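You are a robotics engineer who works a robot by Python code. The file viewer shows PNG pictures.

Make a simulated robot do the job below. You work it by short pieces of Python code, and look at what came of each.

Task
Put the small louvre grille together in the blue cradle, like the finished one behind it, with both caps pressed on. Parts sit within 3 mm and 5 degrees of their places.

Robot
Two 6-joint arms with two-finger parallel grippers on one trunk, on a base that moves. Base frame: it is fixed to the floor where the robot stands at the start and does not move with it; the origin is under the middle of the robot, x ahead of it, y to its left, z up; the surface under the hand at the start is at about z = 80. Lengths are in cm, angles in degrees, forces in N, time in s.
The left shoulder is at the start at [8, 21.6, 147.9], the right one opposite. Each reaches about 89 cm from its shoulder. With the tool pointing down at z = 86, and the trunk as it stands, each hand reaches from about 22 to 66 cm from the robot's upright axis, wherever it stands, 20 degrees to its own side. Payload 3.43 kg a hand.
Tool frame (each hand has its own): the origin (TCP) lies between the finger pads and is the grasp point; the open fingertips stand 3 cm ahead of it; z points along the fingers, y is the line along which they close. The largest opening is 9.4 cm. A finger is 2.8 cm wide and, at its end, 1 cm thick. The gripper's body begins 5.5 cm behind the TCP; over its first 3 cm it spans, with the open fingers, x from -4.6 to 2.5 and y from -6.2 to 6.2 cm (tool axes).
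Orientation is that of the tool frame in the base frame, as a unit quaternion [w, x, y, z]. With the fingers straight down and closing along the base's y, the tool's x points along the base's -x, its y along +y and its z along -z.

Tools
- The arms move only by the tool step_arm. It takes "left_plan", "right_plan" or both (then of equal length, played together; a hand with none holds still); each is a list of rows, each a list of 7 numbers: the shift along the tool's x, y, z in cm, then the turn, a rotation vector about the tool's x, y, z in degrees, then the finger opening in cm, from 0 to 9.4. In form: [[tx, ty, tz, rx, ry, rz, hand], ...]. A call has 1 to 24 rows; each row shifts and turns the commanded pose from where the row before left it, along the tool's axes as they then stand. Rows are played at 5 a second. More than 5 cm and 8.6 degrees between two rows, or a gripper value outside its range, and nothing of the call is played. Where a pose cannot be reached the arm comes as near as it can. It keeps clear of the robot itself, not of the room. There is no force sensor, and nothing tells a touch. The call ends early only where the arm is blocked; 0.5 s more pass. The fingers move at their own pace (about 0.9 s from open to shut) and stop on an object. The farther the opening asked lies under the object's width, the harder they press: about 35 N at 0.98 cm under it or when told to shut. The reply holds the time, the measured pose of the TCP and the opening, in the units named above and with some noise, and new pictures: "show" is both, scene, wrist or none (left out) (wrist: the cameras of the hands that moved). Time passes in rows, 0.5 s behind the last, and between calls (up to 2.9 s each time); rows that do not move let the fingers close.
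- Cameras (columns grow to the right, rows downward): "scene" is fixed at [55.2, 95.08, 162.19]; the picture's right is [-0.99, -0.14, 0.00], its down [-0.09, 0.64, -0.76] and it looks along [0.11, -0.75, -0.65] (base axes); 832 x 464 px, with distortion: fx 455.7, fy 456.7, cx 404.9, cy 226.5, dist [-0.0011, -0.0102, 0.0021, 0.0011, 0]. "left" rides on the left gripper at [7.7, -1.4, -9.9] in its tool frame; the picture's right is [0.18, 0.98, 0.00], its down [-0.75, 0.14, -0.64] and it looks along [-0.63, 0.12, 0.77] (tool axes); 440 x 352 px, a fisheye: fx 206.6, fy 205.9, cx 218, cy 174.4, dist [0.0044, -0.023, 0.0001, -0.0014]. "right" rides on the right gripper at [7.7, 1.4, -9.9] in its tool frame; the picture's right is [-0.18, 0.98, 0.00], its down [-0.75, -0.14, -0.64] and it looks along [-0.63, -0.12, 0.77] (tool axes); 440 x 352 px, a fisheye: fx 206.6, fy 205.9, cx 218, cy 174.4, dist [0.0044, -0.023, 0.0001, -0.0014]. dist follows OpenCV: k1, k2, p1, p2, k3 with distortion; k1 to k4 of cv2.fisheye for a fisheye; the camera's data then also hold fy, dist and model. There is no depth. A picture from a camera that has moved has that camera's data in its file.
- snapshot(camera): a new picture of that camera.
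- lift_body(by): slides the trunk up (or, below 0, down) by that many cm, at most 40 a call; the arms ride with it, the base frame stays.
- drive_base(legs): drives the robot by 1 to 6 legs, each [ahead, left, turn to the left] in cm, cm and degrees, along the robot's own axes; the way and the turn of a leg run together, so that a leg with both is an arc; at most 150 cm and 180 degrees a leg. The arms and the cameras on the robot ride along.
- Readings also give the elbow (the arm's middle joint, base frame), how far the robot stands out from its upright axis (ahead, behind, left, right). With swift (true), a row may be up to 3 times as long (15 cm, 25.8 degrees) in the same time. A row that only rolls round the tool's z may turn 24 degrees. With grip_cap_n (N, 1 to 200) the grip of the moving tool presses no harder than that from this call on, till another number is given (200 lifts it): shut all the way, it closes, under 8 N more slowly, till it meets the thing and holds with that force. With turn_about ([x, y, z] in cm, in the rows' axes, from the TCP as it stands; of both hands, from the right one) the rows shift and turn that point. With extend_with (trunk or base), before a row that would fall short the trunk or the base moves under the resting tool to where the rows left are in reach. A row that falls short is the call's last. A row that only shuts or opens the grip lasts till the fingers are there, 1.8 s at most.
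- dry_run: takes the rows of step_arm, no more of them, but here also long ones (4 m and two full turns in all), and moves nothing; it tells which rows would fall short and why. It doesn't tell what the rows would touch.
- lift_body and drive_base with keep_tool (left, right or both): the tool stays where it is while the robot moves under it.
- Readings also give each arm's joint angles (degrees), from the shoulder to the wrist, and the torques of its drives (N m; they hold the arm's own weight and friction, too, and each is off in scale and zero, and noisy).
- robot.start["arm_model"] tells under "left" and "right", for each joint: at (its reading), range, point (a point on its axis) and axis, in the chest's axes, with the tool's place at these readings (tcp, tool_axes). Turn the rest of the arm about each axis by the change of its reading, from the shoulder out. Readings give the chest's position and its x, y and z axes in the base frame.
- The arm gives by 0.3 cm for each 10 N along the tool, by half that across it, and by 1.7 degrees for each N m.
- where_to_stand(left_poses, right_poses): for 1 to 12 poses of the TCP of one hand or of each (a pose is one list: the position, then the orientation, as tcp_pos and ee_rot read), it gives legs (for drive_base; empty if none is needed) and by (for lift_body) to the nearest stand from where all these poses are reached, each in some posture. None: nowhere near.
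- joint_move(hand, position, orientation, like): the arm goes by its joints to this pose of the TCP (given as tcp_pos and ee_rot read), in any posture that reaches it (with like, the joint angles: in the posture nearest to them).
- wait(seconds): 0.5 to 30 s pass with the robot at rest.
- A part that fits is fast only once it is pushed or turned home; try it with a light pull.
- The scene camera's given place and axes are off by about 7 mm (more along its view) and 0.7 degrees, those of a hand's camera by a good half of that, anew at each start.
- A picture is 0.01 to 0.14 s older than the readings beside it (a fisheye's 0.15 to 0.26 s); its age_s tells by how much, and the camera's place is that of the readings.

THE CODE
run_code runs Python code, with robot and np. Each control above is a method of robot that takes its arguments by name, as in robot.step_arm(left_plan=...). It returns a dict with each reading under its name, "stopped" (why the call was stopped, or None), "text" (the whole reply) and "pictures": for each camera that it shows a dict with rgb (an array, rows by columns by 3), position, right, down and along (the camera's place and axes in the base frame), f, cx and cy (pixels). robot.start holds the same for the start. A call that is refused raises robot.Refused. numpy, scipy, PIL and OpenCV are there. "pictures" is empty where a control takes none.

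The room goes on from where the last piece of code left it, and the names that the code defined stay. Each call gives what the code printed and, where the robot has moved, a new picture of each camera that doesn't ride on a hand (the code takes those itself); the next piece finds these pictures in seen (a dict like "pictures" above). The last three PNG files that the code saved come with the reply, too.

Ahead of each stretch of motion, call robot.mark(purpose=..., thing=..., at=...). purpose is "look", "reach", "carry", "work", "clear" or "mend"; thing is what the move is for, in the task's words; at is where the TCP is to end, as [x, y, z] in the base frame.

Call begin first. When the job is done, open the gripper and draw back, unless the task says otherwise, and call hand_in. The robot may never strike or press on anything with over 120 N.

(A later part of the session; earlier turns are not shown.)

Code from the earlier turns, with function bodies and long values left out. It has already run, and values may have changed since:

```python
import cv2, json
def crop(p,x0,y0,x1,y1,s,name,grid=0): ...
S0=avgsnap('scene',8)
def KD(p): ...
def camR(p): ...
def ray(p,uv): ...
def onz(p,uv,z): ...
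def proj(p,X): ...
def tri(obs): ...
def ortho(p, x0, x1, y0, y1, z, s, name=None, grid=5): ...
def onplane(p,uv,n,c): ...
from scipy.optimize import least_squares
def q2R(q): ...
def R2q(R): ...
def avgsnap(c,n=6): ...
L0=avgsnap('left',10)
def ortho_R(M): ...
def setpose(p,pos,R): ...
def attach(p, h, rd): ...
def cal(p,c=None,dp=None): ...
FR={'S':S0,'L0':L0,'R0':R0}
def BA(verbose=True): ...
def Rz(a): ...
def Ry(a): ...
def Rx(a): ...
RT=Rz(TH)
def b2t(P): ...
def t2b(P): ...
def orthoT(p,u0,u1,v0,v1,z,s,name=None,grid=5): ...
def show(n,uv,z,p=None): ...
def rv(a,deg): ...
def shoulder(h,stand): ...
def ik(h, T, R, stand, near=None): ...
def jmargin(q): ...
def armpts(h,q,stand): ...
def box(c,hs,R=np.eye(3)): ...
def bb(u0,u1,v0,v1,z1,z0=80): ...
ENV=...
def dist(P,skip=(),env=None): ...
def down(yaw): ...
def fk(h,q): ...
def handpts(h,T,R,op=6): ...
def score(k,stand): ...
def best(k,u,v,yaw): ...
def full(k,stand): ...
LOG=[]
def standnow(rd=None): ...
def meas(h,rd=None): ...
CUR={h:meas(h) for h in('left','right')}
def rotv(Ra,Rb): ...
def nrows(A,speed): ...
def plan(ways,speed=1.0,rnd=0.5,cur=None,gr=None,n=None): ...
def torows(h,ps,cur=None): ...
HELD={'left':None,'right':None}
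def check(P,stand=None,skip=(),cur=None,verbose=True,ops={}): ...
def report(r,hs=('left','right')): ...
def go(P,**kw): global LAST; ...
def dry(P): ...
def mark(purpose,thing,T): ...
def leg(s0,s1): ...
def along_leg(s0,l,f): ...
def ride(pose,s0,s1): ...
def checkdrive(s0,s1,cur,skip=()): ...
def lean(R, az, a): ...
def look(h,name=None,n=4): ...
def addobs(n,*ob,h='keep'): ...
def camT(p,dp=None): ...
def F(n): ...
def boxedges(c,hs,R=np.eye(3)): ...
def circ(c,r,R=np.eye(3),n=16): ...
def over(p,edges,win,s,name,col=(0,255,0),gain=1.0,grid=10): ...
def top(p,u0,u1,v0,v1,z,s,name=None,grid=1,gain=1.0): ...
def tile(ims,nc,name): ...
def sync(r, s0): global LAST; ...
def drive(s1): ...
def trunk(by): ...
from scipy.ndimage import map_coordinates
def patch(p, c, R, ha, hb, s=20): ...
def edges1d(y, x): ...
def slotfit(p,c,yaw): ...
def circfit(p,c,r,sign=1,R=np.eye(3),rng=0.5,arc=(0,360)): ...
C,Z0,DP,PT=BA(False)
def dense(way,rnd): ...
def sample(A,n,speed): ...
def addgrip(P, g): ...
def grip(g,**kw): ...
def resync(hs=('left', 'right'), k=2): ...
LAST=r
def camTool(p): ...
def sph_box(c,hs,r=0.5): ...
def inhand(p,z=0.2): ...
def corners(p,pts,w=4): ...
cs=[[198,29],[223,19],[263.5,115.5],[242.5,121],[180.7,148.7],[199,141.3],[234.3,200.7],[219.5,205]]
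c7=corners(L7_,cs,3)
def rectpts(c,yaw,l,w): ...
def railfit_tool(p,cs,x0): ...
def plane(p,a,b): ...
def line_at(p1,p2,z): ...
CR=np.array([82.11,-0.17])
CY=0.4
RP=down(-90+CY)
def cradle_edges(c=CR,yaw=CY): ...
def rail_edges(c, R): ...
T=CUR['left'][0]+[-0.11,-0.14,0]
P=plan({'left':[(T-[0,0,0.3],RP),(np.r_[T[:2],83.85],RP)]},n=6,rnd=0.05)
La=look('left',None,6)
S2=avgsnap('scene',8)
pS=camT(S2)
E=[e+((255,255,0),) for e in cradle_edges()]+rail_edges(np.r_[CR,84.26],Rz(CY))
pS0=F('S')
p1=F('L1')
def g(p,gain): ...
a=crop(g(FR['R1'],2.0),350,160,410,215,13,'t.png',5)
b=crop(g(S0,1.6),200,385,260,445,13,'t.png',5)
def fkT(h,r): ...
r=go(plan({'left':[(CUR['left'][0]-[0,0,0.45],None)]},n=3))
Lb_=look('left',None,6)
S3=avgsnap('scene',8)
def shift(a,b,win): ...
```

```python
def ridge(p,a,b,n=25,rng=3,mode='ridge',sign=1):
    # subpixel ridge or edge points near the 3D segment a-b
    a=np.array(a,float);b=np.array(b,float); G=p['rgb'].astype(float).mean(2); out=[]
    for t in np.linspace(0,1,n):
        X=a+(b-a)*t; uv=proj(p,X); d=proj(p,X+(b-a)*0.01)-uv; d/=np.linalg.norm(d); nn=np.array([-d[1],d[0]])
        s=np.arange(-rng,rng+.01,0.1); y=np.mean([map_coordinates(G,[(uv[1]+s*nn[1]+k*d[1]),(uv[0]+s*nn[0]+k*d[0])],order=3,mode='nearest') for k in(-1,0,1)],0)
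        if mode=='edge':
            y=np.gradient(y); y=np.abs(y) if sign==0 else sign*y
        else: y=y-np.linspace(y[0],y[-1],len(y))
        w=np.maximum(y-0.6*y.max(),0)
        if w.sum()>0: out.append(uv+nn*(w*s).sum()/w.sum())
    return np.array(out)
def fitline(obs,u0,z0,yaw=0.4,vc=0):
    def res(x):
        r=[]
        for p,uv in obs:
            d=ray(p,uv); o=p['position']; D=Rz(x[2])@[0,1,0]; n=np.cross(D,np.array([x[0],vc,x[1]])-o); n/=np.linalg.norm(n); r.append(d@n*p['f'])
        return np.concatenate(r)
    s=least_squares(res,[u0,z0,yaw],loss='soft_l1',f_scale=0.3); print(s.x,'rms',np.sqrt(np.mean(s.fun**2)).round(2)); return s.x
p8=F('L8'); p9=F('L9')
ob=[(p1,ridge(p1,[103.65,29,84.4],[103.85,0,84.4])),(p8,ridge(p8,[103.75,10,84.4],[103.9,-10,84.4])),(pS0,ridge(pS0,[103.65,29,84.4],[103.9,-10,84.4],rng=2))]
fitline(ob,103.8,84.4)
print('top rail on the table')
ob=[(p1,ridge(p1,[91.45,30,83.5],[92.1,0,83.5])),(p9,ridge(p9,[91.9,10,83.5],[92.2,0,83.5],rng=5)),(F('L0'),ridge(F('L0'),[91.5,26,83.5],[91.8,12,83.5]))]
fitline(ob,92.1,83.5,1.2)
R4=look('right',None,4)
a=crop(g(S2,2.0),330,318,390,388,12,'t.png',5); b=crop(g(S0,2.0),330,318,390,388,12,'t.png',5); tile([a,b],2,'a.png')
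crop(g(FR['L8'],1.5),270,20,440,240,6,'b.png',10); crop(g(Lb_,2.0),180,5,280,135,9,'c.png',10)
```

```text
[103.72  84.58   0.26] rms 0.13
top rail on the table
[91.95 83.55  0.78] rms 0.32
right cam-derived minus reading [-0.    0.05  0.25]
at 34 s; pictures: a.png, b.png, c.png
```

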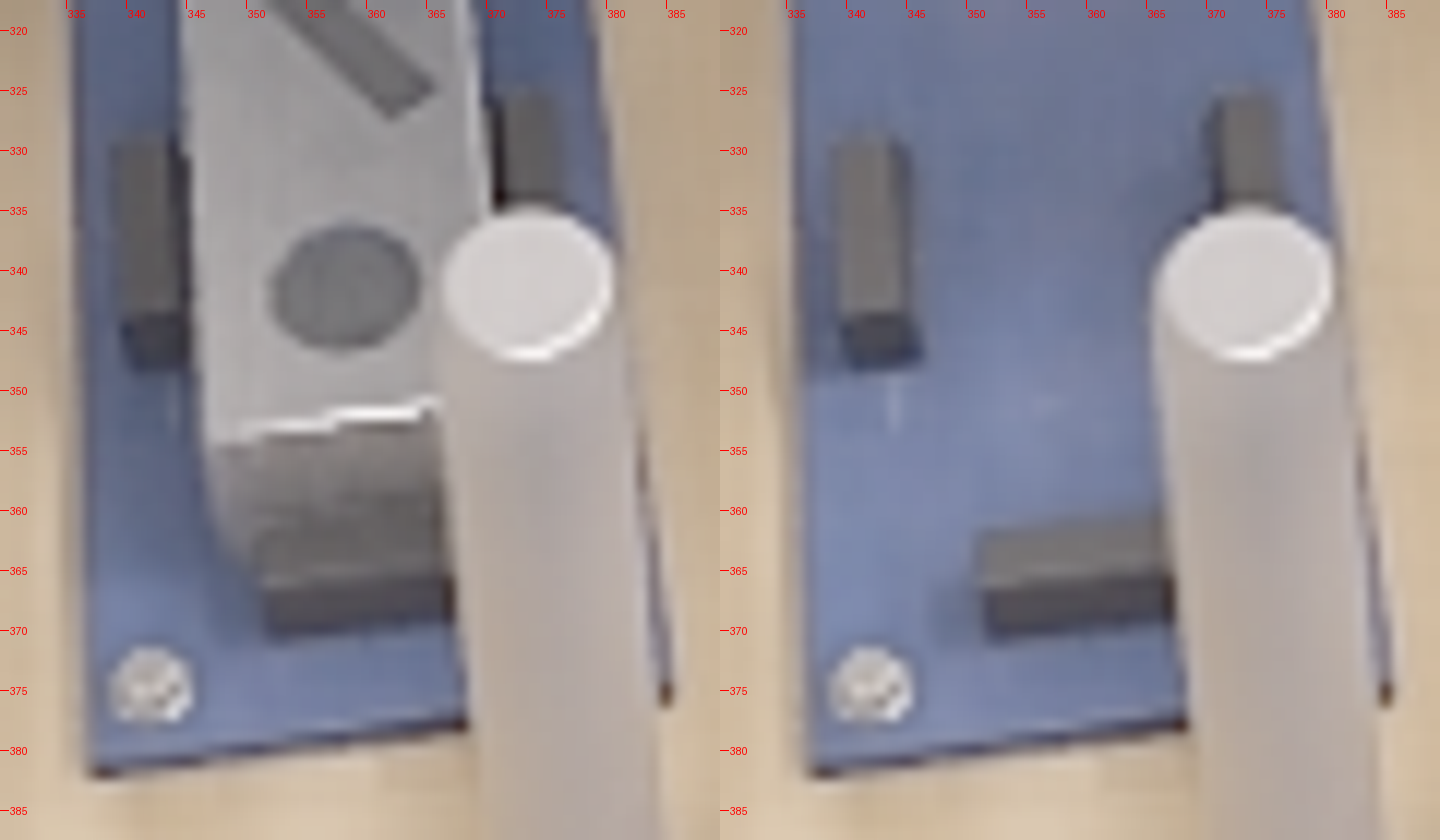

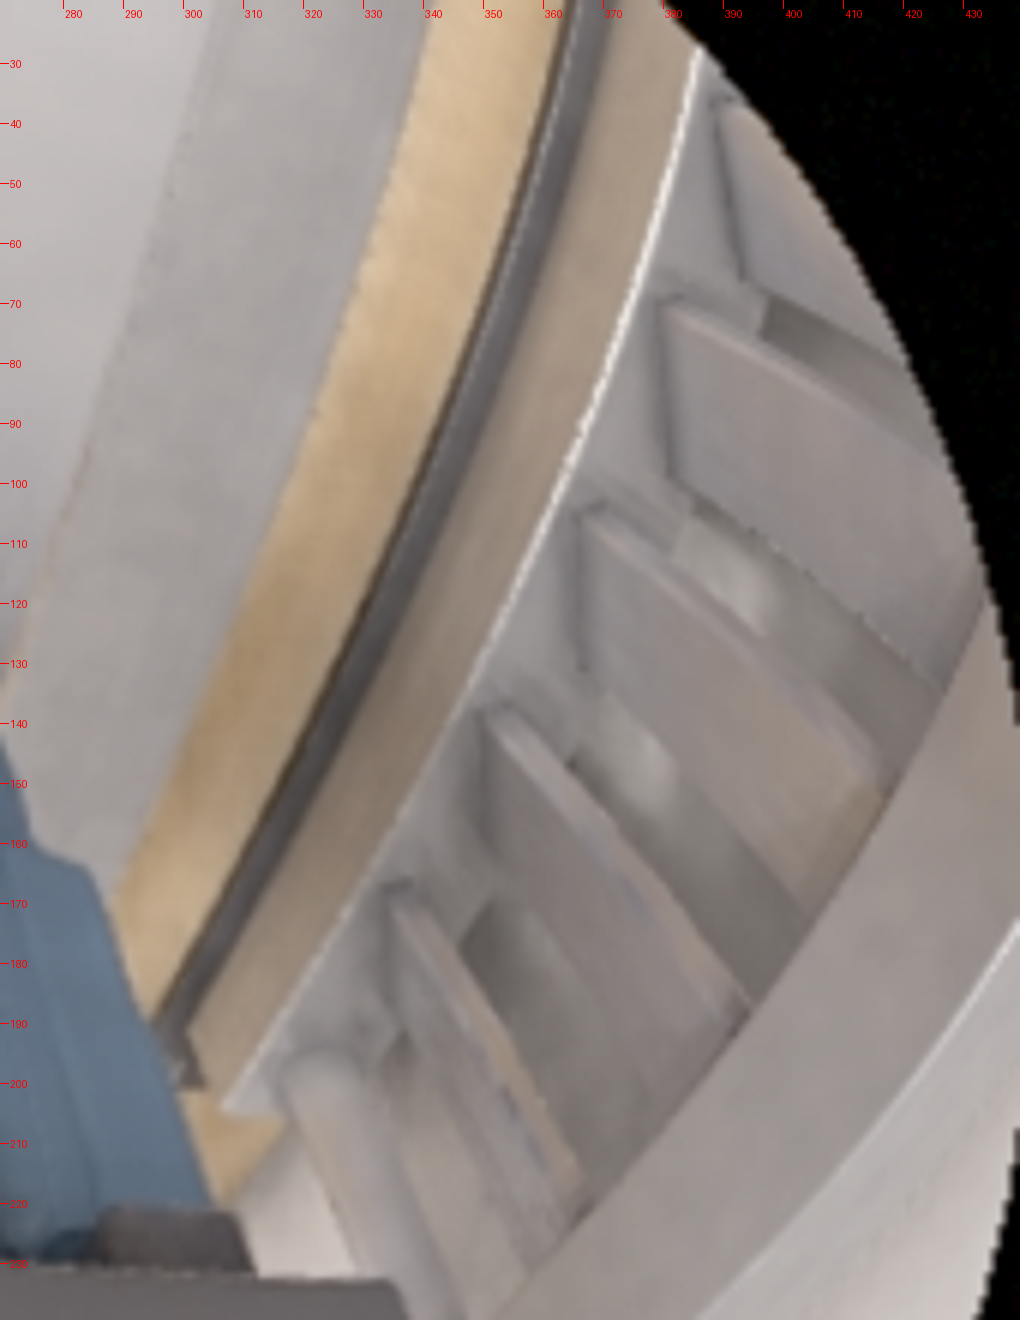

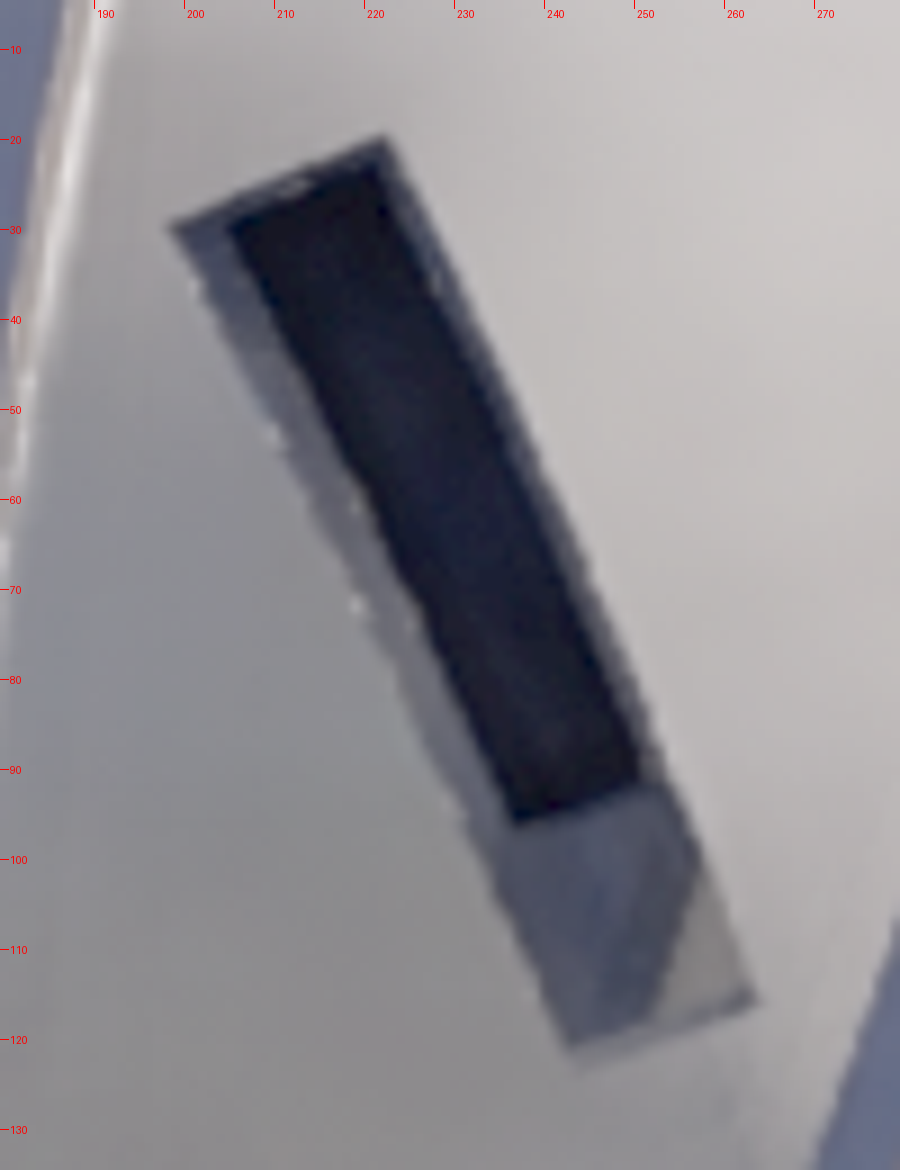

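```python
HELD['left']=None
ENV['rail']=bb(79.5,84.8,-23.2,22.9,84.7); ENV['toprail']=bb(91.3,97.2,-12.3,34.2,83.6)
T=CUR['left'][0].copy(); T[2]=84.15
mark('clear','bottom rail',T+[0,0,2.3])
r=go({'left':[((T+CUR['left'][0])/2,RP,0),(T,RP,0),(T,RP,6.8)]})
r=trunk(2.3); print(r['trunk travel left (down, up)'])
CUR['left']=(np.array([82.0,2.8,86.45]),CUR['left'][1]); LOG.append((LAST,dict(CUR))); report(LAST)
P=plan({'left':[([82,3.2,91],RP,6.8),([79.06,24,99],down(-90),5.2),([79.06,29.3,99],down(-90),5.2)]},rnd=0.4); check(P); dry(P)
```

```text
t 35.2 stopped None stand [ 28.19  -3.35  -0.34 147.68]
  left [81.91  2.74 84.15] err [-0.07  0.04  0.  ] [-0.07  0.09  0.11] grip 6.83 q [-18.3, 24.3, 0.0, 51.2, 0.1, -75.4, -70.9] tq [0.1, 14.5, -0.95, 6.67, -0.12, 0.16, 0.14]
t 36.2 stopped None stand [ 28.31  -3.28  -0.33 149.78]
  left [81.94  2.74 86.51] err [-0.16 -0.04  0.26] [0.09 0.07 0.17] grip 6.83 q [-18.4, 24.2, 0.0, 51.7, 0.0, -75.8, -70.8] tq [0.6, 15.18, -0.89, 6.36, 0.02, 0.0, 0.11]
  right [ 56.19 -23.5  105.19] err [-0.2   0.15  0.28] [-0.05 -0.15  0.08] grip 9.41 q [-6.2, -32.0, 0.0, 143.0, -1.7, -96.1, -9.0] tq [0.08, -2.52, 0.16, 7.21, 0.08, 0.25, -0.04]
[-83.1, 0.9]
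t 36.2 stopped None stand [ 28.31  -3.28  -0.33 149.78]
  left [81.94  2.74 86.51] err [-0.06 -0.06  0.06] [0.09 0.07 0.17] grip 6.83 q [-18.4, 24.2, 0.0, 51.7, 0.0, -75.8, -70.8] tq [0.6, 15.18, -0.89, 6.36, 0.02, 0.0, 0.11]
  right [ 56.19 -23.5  105.19] err [-0.2   0.15  0.28] [-0.05 -0.15  0.08] grip 9.41 q [-6.2, -32.0, 0.0, 143.0, -1.7, -96.1, -9.0] tq [0.08, -2.52, 0.16, 7.21, 0.08, 0.25, -0.04]
left joint (11.0, 'j6', 6) arm (5.1, 'sheet', 0) hand (0.6, 'rail', 0) held (99,) dq 9 q [  15.   14.    0.   90.   -0. -104. -105.]
right joint (4.6, 'j4', 0) arm (21.0, 'sheet', 0) hand (5.8, 'sheet', 0) held (99,) dq 1 q [ -5. -32.   0. 142.  -1. -96. -10.]
rows 9 between arms 23.7
every row is in reach
at 36 s; pictures: scene
```

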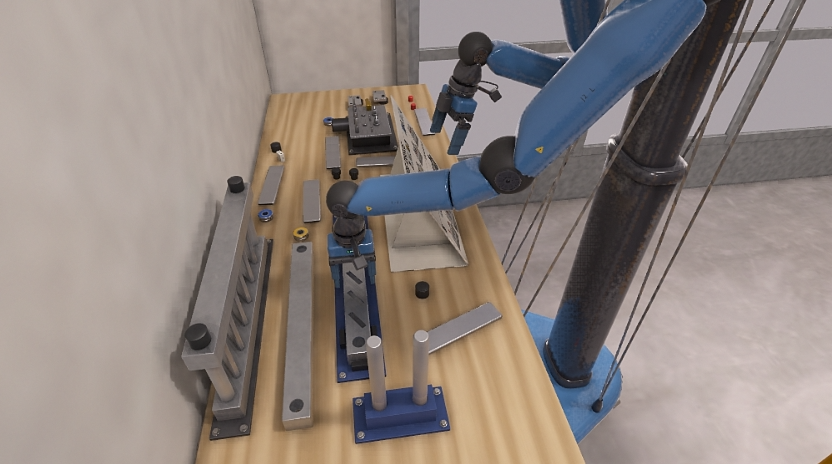

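```python
def near(P,thr=3.0,stand=None,ops={}):
    stand=stand or standnow()
    for h in P:
        o={}
        for i,(T,R,g_) in enumerate(P[h]):
            q=ik(h,T,R,stand); S_=[('hand',handpts(h,T,R,ops.get(h,g_)))]
            if q is not None: S_.append(('arm',armpts(h,q,stand)))
            if HELD[h] is not None: S_.append(('held',np.c_[T+HELD[h][:,:3]@R.T,HELD[h][:,3]]))
            for nm,A in S_:
                for k in ENV:
                    d=dist(A,env={k:ENV[k]})[0]
                    if d<thr and d<o.get((nm,k),(99,))[0]: o[(nm,k)]=(d,i)
        print(h,'near',o)
near(P)
mark('reach','post',[79.06,33.8,99]); r=go(P)
L10=look('left','L10',6); S3=avgsnap('scene',8); FR['S3']=S3; p=F('L10'); pS=camT(S3)
RC=np.r_[CR,84.63]; RY=0.4
def post_edges(b,t,r=1.08):
    b=np.array(b,float);t=np.array(t,float); return circ(b,r)+circ(t,r)+circ((b+t)/2,r)
E=rail_edges(RC,Rz(RY))+post_edges([79.06,33.8,84],[79.06,33.8,102.95])+post_edges([71.8,33.83,84],[71.8,33.83,102.95])
over(p,E,(60,0,380,240),5,'a.png'); over(pS,E,(325,190,395,390),6,'b.png',gain=1.3)
```

```text
left near {('hand', 'rail'): (0.6, 0), ('hand', 'post1'): (2.9, 8), ('hand', 'post2'): (2.2, 8)}
t 38.3 stopped None stand [ 28.32  -3.24  -0.33 149.79]
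  left [79.01 29.3  99.  ] err [-0.05 -0.    0.  ] [-0.18 -0.14  0.01] grip 5.23 q [15.1, 13.9, 0.0, 90.0, 0.3, -103.8, -104.7] tq [-0.23, 12.56, -1.15, 6.78, -0.04, 0.24, 0.09]
left cam-derived minus reading [ 0.12  0.04 -0.08]
at 38 s; pictures: scene, a.png, b.png
```

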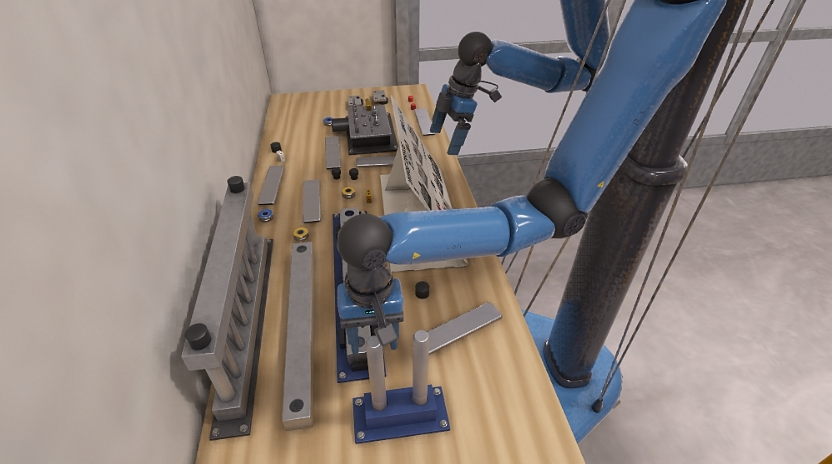

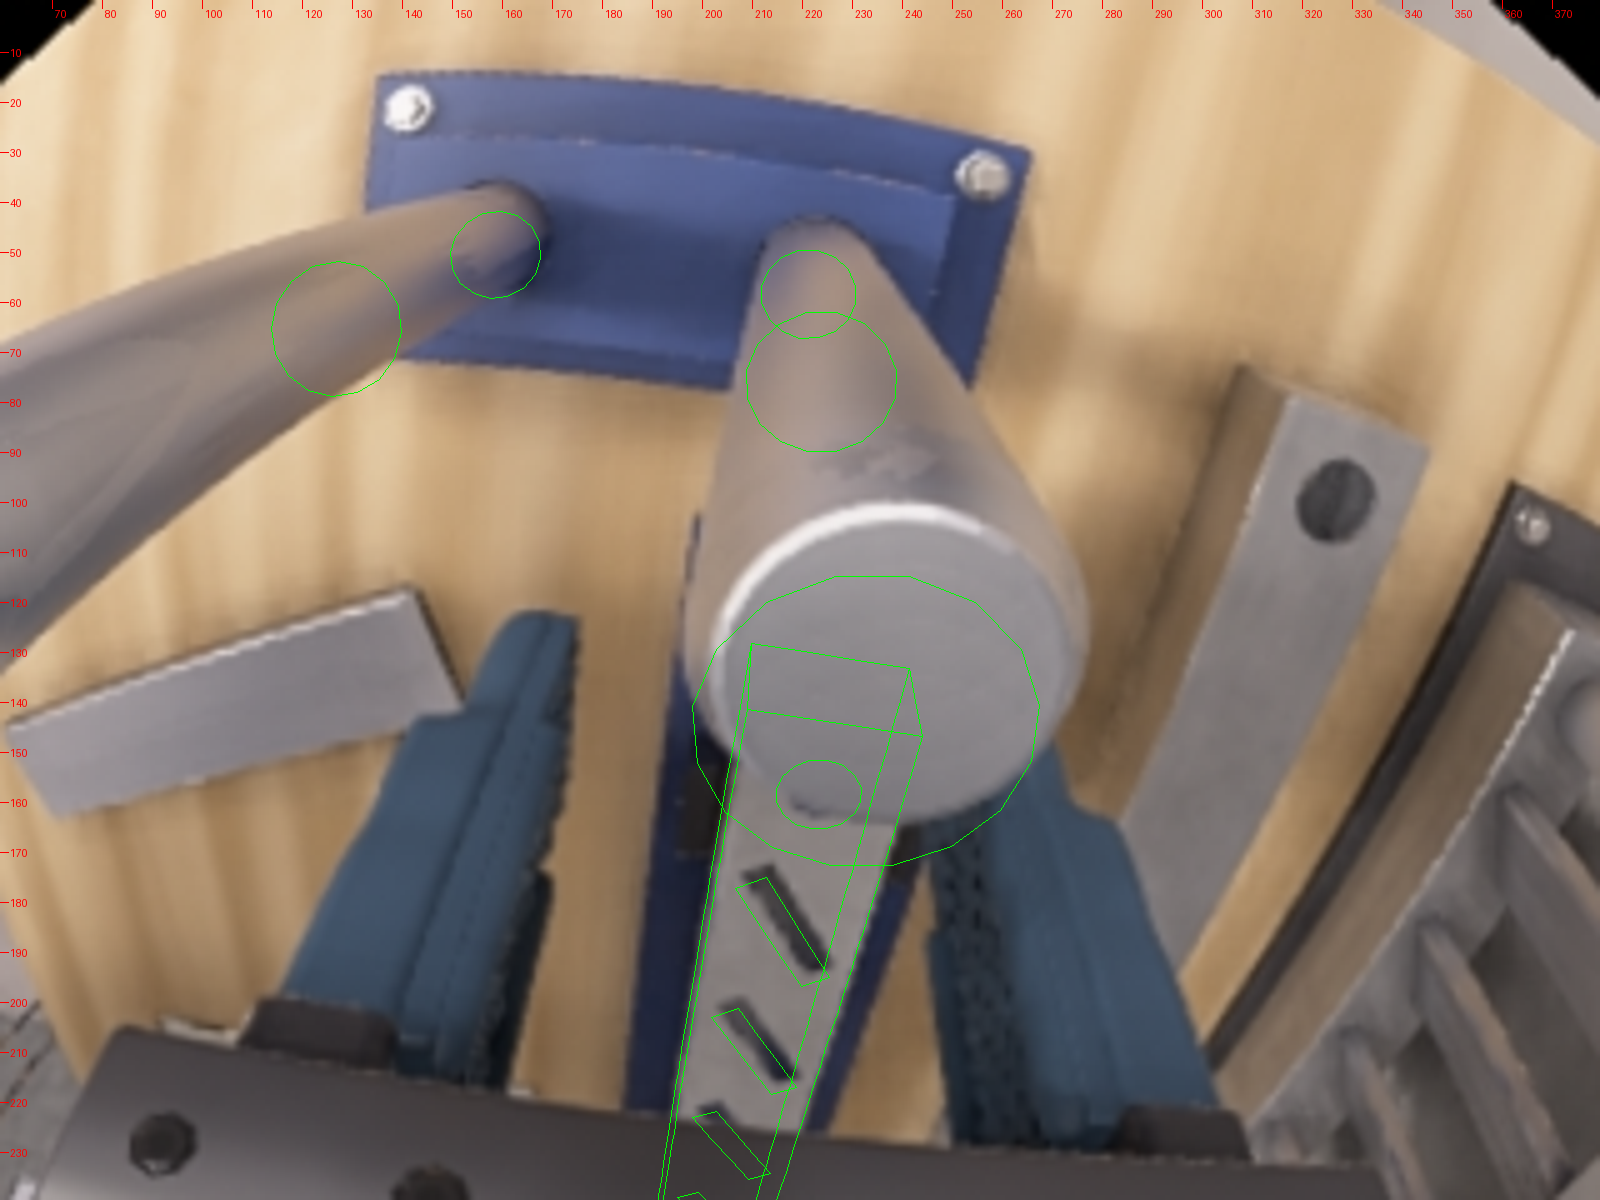

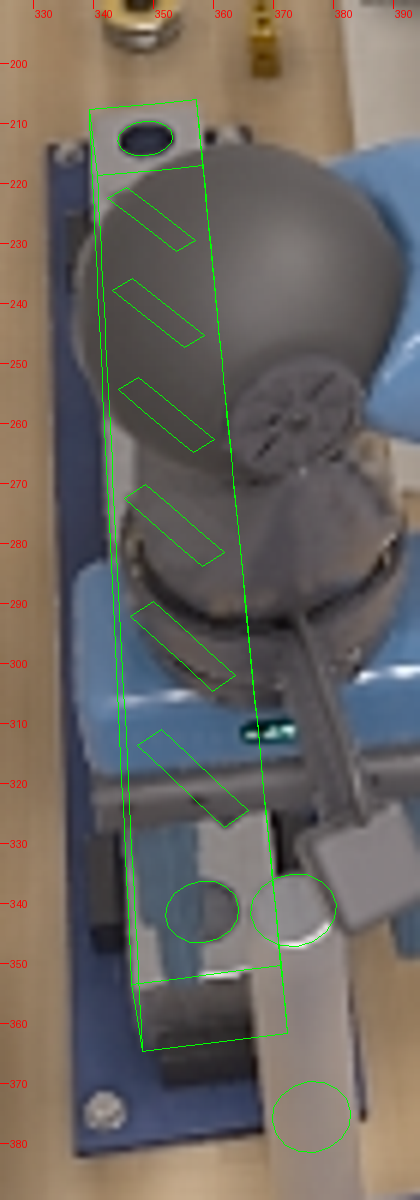

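```python
ps=[robot.snapshot(camera='left')['pictures']['left'] for i in range(3)]; print([(x['age_s'],x['position']) for x in ps],L10['position'])
L10b=look('left',None,6)
print(shift(L10,L10b,(125,5,275,85)),shift(L10,L10b,(190,85,285,170)))
over(camT(L10b),E,(60,0,380,240),5,'a.png')
```

```text
[(0.193, array([ 64.46,  57.04, 108.79])), (0.193, array([ 64.46,  57.04, 108.79])), (0.193, array([ 64.46,  57.04, 108.79]))] [ 64.46  57.04 108.79]
left cam-derived minus reading [ 0.12  0.04 -0.08]
[0. 0.] [0. 0.]
at 38 s; pictures: a.png
```

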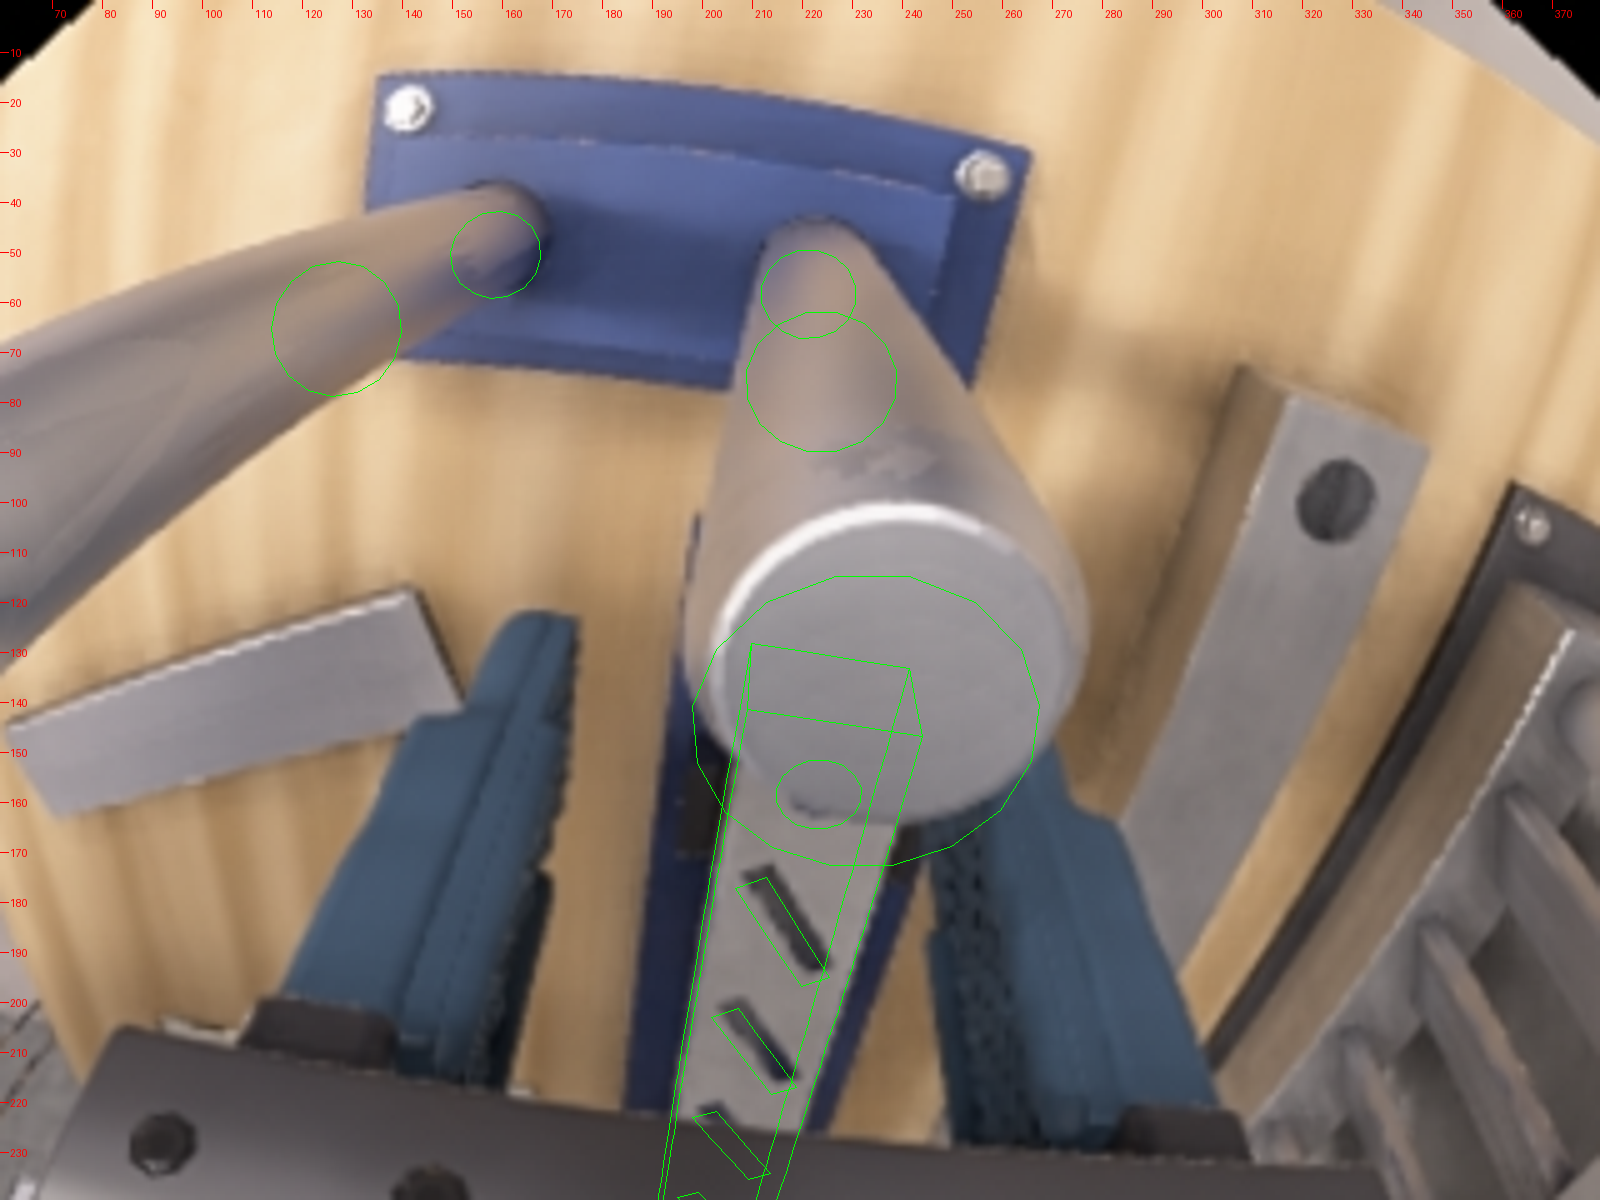

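```python
def pnp(p,obs,st_=0.4,sr=0.3):
    def res(x):
        c=cal(p,dp=x); return np.r_[np.concatenate([proj(c,X)-uv for X,uv in obs])/0.5,x[:3]/st_,x[3:]/sr]
    s=least_squares(res,np.zeros(6),loss='soft_l1'); print('dp bench',b2t(s.x[:3]),b2t(s.x[3:]),'res',(s.fun[:-6]*0.5).round(1)); return s.x
obs=[(PT['hb_fl'],(141,21)),(PT['mb_fl'],(366,104.5)),(PT['tr_hl'],(327,99.7)),(PT['tr_bl'],(345.5,88)),(PT['tr_fl'],(317.3,78.5)),(onz(cal(S0),[360.3,434.3],80.7),(256.3,34.5)),(PT['A2'],(61,145.5)),(PT['A1'],(71.5,163))]
d=pnp(L10,obs)
print(torows('left',P['left'],{'left':(P['left'][0][0],P['left'][0][1])})[-3:])
```

```text
dp bench [ 0.04 -0.48  0.14] [-0.28  0.5  -0.14] res [ 0.2  0.2  0.1 -0.6 -0.2  0.  -0.4  1.   0.4 -0.3  0.1  0.  -0.3  0.3 -0.2 -0.2]
[[4.434416016964779, -0.44538369145020956, -1.2263057667449004, 0.0, 0.0, 0.061315288380617054, 5.2], [3.296465051113027, -0.049938258332153304, -0.1369756756185296, 0.0, 0.0, 0.006848783699069628, 5.2], [1.108035245390362, -0.0007980896329712329, -0.00217740151420287, 0.0, 0.0, 0.00010887007536071672, 5.2]]
at 38 s; pictures: none, as the robot has not moved
```

```python
DP['L10']=d; p=F('L10'); FR.pop('L10')
def hold(P,k=2):
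    for h in P: P[h]=P[h]+[P[h][-1]]*k
    return P
print('post top',circfit(p,[79.06,33.75,102.95],1.05,sign=0,rng=0.2))
print('rim',onz(p,[[197,125],[277,125],[238,100.3],[236,164.5]],102.9))
for k,v in enumerate((14.8,8.8)): print(slotfit(p,[82.0,v,84.63],-54.6))
print('holes scene',circfit(pS,[82.25,-20.7,84.63],1.25),circfit(camT(S2),[81.97,20.4,84.63],1.25,arc=(-110,110)))
# post widths from the outline
def cylfit(p,pts,c0,r0):
    def res(x):
        d=ray(p,pts); o=p['position']; n=np.cross(d,[0,0,1.]); n/=np.linalg.norm(n,axis=1)[:,None]
        return np.abs(n@(np.r_[x[:2],0]-o))-x[2]
    s=least_squares(res,np.r_[c0,r0]); return s.x,s.fun
print(cylfit(p,[[206.5,75],[200,105],[251,75],[270,105]],[79.06,33.8],1.1))
print(cylfit(p,[[130,42.5],[80,60],[140,71],[80,113]],[71.8,33.8],1.1))
```

```text
post top (array([ 79.25,  33.67, 102.95]), np.float64(1.1251529007560126))
rim [[ 77.96  33.78 102.9 ]
 [ 80.32  34.26 102.9 ]
 [ 78.98  34.77 102.9 ]
 [ 79.44  32.53 102.9 ]]
(array([81.99, 14.71, 84.63]), np.float64(-54.661381884282186), np.float64(4.84268112051708), np.float64(1.0469902565272915))
(array([82.  ,  8.69, 84.63]), np.float64(-53.725108906024765), np.float64(4.781692377302384), np.float64(1.0468551741316556))
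holes scene (array([ 82.21, -20.61,  84.63]), np.float64(1.239404953165781)) (array([81.97, 20.39, 84.63]), np.float64(1.2469032137362184))
(array([78.09, 36.63, -0.  ]), array([0., 0., 0., 0.]))
(array([78.09, 36.63, -0.  ]), array([0., 0., 0., 0.]))
at 38 s; pictures: none, as the robot has not moved
```

```python
def outline(p,b,t,r,n=12,rng=3):
    b=np.array(b,float);t=np.array(t,float); ax=(t-b)/np.linalg.norm(t-b); w=b-p['position']; w-=ax*(w@ax); D=np.linalg.norm(w); w/=D; s=np.cross(ax,w)
    return [ridge(p,b+o,t+o,n,rng,'edge',0) for o in [r*(sg*s*np.sqrt(1-(r/D)**2)-w*r/D) for sg in(1,-1)]]
def cylfit(obs,b,t,r,fixr=False):
    b=np.array(b,float);t=np.array(t,float)
    def res(x):
        B=b+np.r_[x[:2],0];T=t+np.r_[x[2:4],0]; ax=(T-B)/np.linalg.norm(T-B); o=[]
        for p,uv in obs:
            n=np.cross(ray(p,uv),ax); n/=np.linalg.norm(n,axis=1)[:,None]; o.append((np.abs(n@(B-p['position']))-x[4])/0.03)
        return np.r_[np.concatenate(o),x[:4]/0.3,(x[4]-r)/(0.005 if fixr else 0.2)]
    s=least_squares(res,np.r_[0,0,0,0,r],loss='soft_l1'); x=s.x
    return b+np.r_[x[:2],0],t+np.r_[x[2:4],0],round(x[4],3),round(np.median(np.abs(s.fun))*0.03,3)
for nm,c in(('p2',[79.1,33.75]),('p1',[71.8,33.8])):
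    b=np.r_[c,86];t=np.r_[c,99]
    obs=[(q,uv) for q in (p,F('S'),F('L0')) for uv in outline(q,b if q is not p else np.r_[c,92],t if nm=='p2' or q is not p else np.r_[c,97],1.17,rng=2.5)]
    print(nm,cylfit(obs,np.r_[c,84],np.r_[c,103],1.17))
G=np.array([79.15,33.75,99.0])
P=plan({'left':[(G,down(-90),5.2)]},speed=0.6); near(P)
mark('reach','post',G); r=go(addgrip(P,{'left':0}))
L11=look('left',None,6); crop(L11,100,0,340,240,5,'a.png',10)
```

```text
p2 (array([79.02, 33.74, 84.  ]), array([ 79.12,  33.84, 103.  ]), np.float64(1.272), np.float64(0.031))
p1 (array([71.76, 33.69, 84.  ]), array([ 71.85,  33.81, 103.  ]), np.float64(1.258), np.float64(0.009))
left near {('hand', 'post1'): (2.0, 1), ('hand', 'post2'): (1.5, 1)}
t 40.5 stopped None stand [ 28.29  -3.28  -0.33 149.79]
  left [79.06 33.97 98.94] err [-0.09  0.22 -0.06] [-0.09 -0.07  0.1 ] grip 2.43 q [20.4, 16.2, 0.0, 86.7, 0.1, -102.8, -110.0] tq [0.16, 13.64, -0.95, 6.72, 0.05, 0.13, 0.1]
left cam-derived minus reading [ 0.01 -0.36 -0.  ]
at 41 s; pictures: scene, a.png
```

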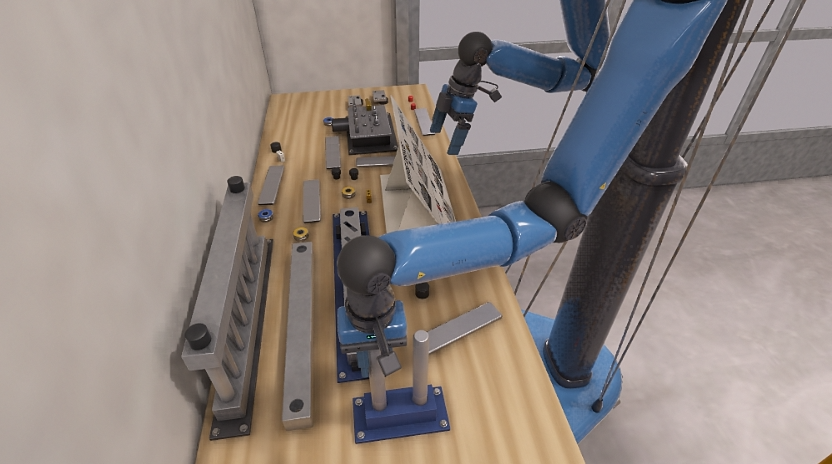

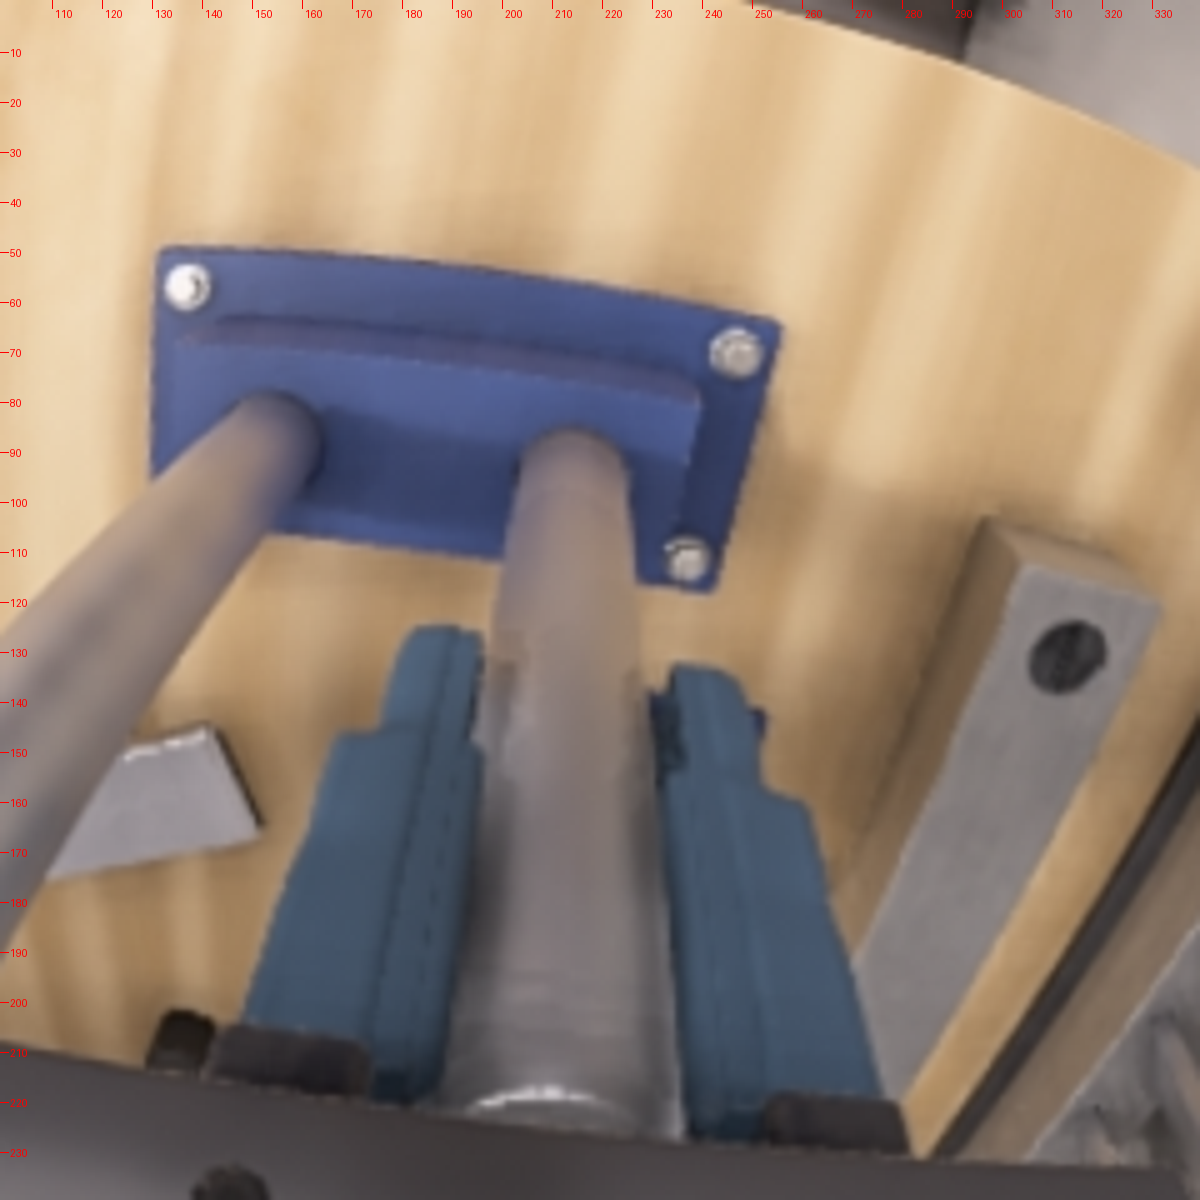

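```python
ENV.pop('post2')
T=CUR['left'][0]+[-0.03,0,5.4]
P=hold(plan({'left':[(T,None)]},speed=0.5)); check(P)
mark('carry','post',[82.2,-20.7,99.5]); r=go(P)
L12=look('left',None,6); S4=avgsnap('scene',8)
crop(L12,160,50,270,160,9,'a.png',5); crop(S4,345,335,435,425,11,'b.png',5)
```

```text
left joint (3.0, 'j6', 4) arm (10.5, 'post1', 0) hand (2.8, 'post1', 0) held (99,) dq 3 q [  20.   18.    0.   94.   -0. -112. -110.]
right joint (4.6, 'j4', 0) arm (21.0, 'sheet', 0) hand (5.8, 'sheet', 0) held (99,) dq 1 q [ -5. -32.   0. 142.  -1. -96. -10.]
rows 7 between arms 32.1
t 42.0 stopped None stand [ 28.32  -3.26  -0.33 149.79]
  left [ 79.11  33.75 104.39] err [-0.01  0.   -0.01] [0.  0.  0.1] grip 2.43 q [20.4, 17.8, 0.0, 94.2, 0.1, -111.9, -110.0] tq [-0.07, 14.57, -1.12, 6.83, -0.01, 0.1, 0.11]
left cam-derived minus reading [ 0.01 -0.09 -0.04]
at 42 s; pictures: scene, a.png, b.png
```

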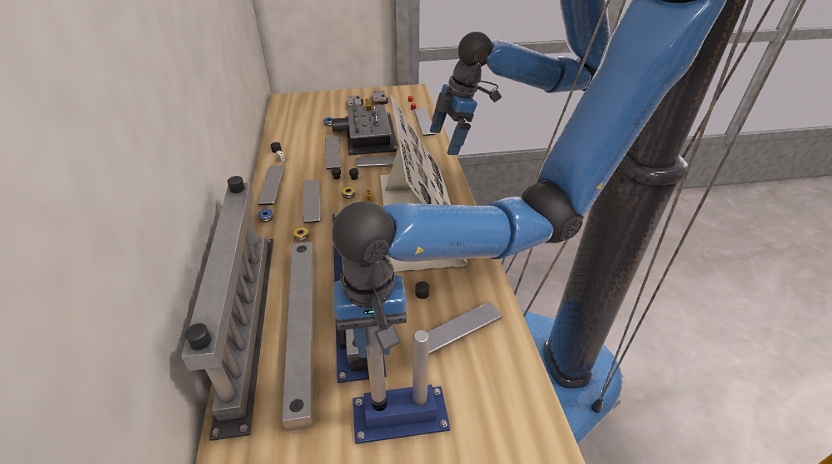

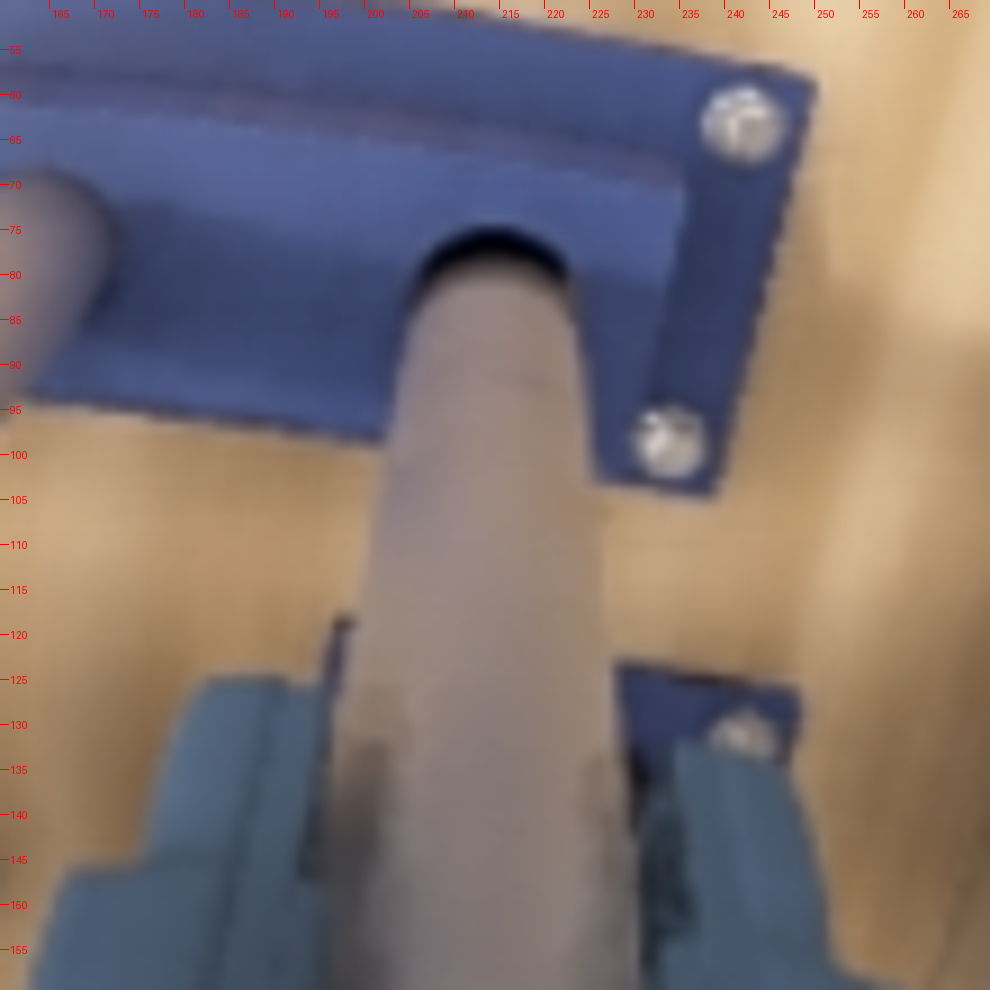

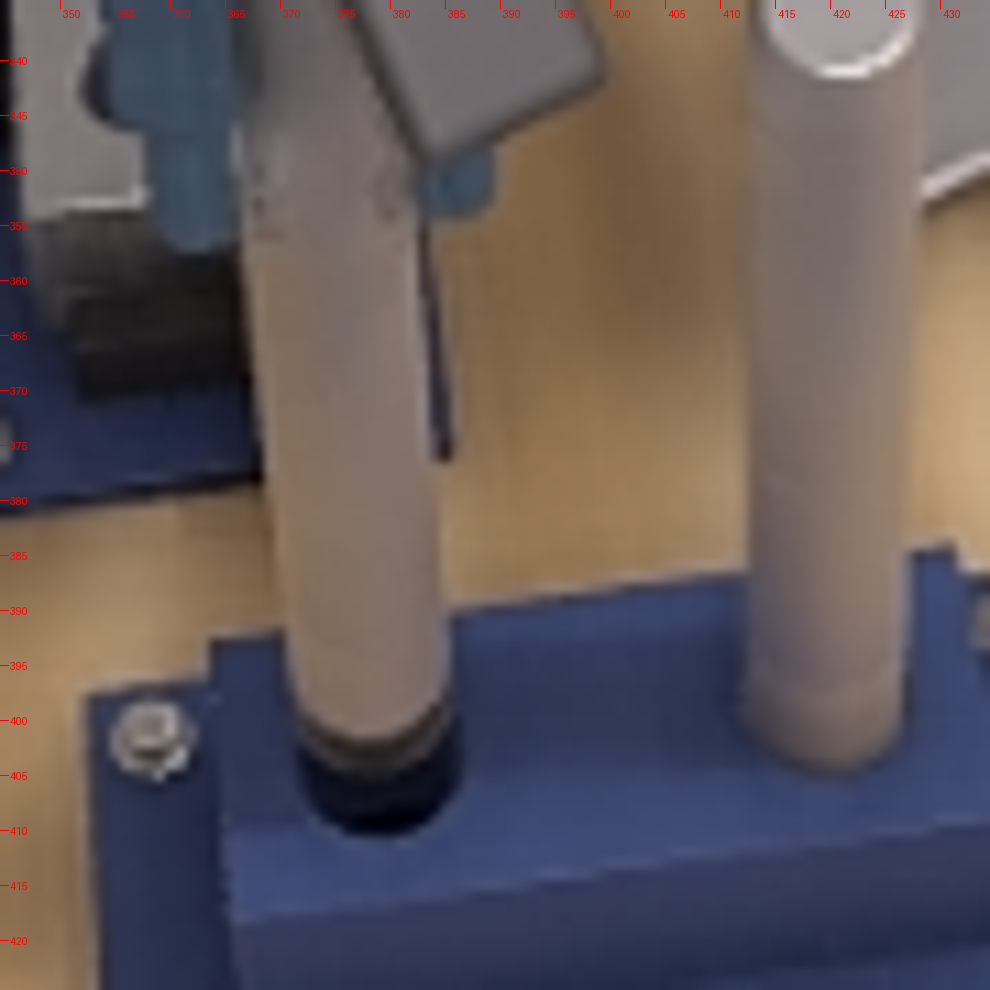

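```python
pS=camT(S4); p=camT(L12)
zb=tri([(F('S'),[365.3,417.6]),(p,[235.3,70.5])]); print('block top',zb)
def rimfit(p,c,r,arc,sign=1,rng=0.45):
    c=np.array(c,float); G=p['rgb'].astype(float).mean(2)
    for it in range(3):
        pts=[]
        for a in np.radians(np.arange(arc[0],arc[1]+1,6)):
            d=np.array([np.cos(a),np.sin(a),0]); t=np.linspace(r-rng,r+rng,41); uv=proj(p,c+t[:,None]*d)
            gy=sign*np.gradient(map_coordinates(G,[uv[:,1],uv[:,0]],order=3,mode='nearest')); w=np.maximum(gy-0.6*gy.max(),0)
            if w.sum()>0: pts.append(d[:2]*(w*t).sum()/w.sum())
        s=least_squares(lambda x:np.linalg.norm(np.array(pts)-x,axis=1)-r,[0,0],loss='soft_l1',f_scale=0.03); c[:2]+=s.x
    return c,round(float(np.std(s.fun)),3)
ZB=zb[0][2]
hc=rimfit(p,[79.1,33.75,ZB],1.28,(30,150)); print(hc,rimfit(pS,[79.1,33.75,ZB],1.28,(20,160)))
Tm,Rm=b2t(L12['T']),RT.T@L12['R']; print('hole in tool axes',(hc[0]-Tm)@Rm)
pt=camTool(L12); ob=[(pt,uv) for uv in outline(pt,[0,0,7],[0,0,17],1.22,rng=3)]; print(cylfit(ob,[0,0,0],[0,0,18.5],1.22))
print('tip',onplane(pS,[378.7,404.7],[0,1,0],33.75+1.05),onplane(pS,[378.5,401.5],[0,1,0],33.75+1.22))
HELD['left']=np.array([[0,0,z,1.22] for z in np.arange(-3,17.7,1.2)])
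H=np.array([82.22,-20.72])
P=hold(plan({'left':[([80,26,105.3],None),(np.r_[H+[0,3],105.6],None),(np.r_[H,104.6],None)]},rnd=0.3)); check(P); near(P)
```

```text
block top (array([81.54, 36.31, 84.96]), [array([0.3, 0.1]), array([0.4, 0.2])])
(array([79.03, 33.88, 84.96]), 0.019) (array([79.01, 34.1 , 84.96]), 0.022)
hole in tool axes [ 0.18 -0.1  19.4 ]
(array([ 0.05, -0.03,  0.  ]), array([ 0.15, -0.08, 18.5 ]), np.float64(1.238), np.float64(0.014))
tip [79.11 34.8  85.94] [79.1  34.97 87.33]
left joint (0.4, 'j6', 3) arm (10.2, 'sheet', 9) hand (5.4, 'post1', 0) held (1.3, 'rail', 13) dq 10 q [-40.  45.   0.  49.  -0. -94. -50.]
right joint (4.6, 'j4', 0) arm (21.0, 'sheet', 0) hand (5.8, 'sheet', 0) held (99,) dq 1 q [ -5. -32.   0. 142.  -1. -96. -10.]
rows 16 between arms 13.3
left near {('held', 'holder'): (2.2, 0), ('held', 'rail'): (1.3, 13)}
at 42 s; pictures: none, as the robot has not moved
```

```python
TH_=np.r_[H+[0.09,-0.1],104.0]
P=hold(plan({'left':[([80,26,104.7],None),([81,12,105.2],None),(TH_+[0,2.5,1.2],None),(TH_,None)]},rnd=0.3)); c=check(P)
r=go(P)
def postlook(Hc,tip=(0.1,-0.09,18.5),win=(180,50,250,120)):
    Lx=look('left',None,6); Sx=avgsnap('scene',6); p=camT(Lx); pS=camT(Sx); Tm,Rm=b2t(Lx['T']),RT.T@Lx['R']
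    tp=Tm+Rm@np.array(tip); h1=rimfit(p,np.r_[Hc,84.63],1.25,(35,145)); print('tip',tp,'hole by hand cam',h1,'hole-tip',h1[0]-tp)
    E=circ(np.r_[Hc,84.63],1.25)+[e+((255,0,0),) for e in circ(tp,1.05)+circ(tp+[0,0,1.4],1.22)]
    a=over(p,E,win,10,'t.png'); uv=proj(pS,tp).round().astype(int); b=over(pS,E,(uv[0]-20,uv[1]-20,uv[0]+20,uv[1]+20),17,'t.png',gain=1.3); tile([a,b],2,'a.png')
    return Lx,Sx
Lx,Sx=postlook(H)
```

```text
left joint (1.2, 'j6', 3) arm (10.1, 'sheet', 9) hand (5.4, 'post1', 0) held (0.7, 'rail', 13) dq 10 q [-40.  45.   0.  47.  -0. -92. -50.]
right joint (4.6, 'j4', 0) arm (21.0, 'sheet', 0) hand (5.8, 'sheet', 0) held (99,) dq 1 q [ -5. -32.   0. 142.  -1. -96. -10.]
rows 16 between arms 13.3
t 45.4 stopped None stand [ 28.31  -3.26  -0.33 149.79]
  left [ 82.24 -20.73 103.97] err [-0.07  0.09 -0.03] [-0.09 -0.07  0.1 ] grip 2.43 q [-40.0, 44.9, 0.0, 47.6, 0.0, -92.4, -49.6] tq [0.78, 20.88, -0.97, 6.97, -0.01, 0.02, 0.08]
left cam-derived minus reading [ 0.1   0.   -0.02]
tip [ 82.23 -20.67  85.46] hole by hand cam (array([ 82.26, -20.65,  84.63]), 0.011) hole-tip [ 0.04  0.02 -0.83]
at 45 s; pictures: scene, t.png, a.png
```

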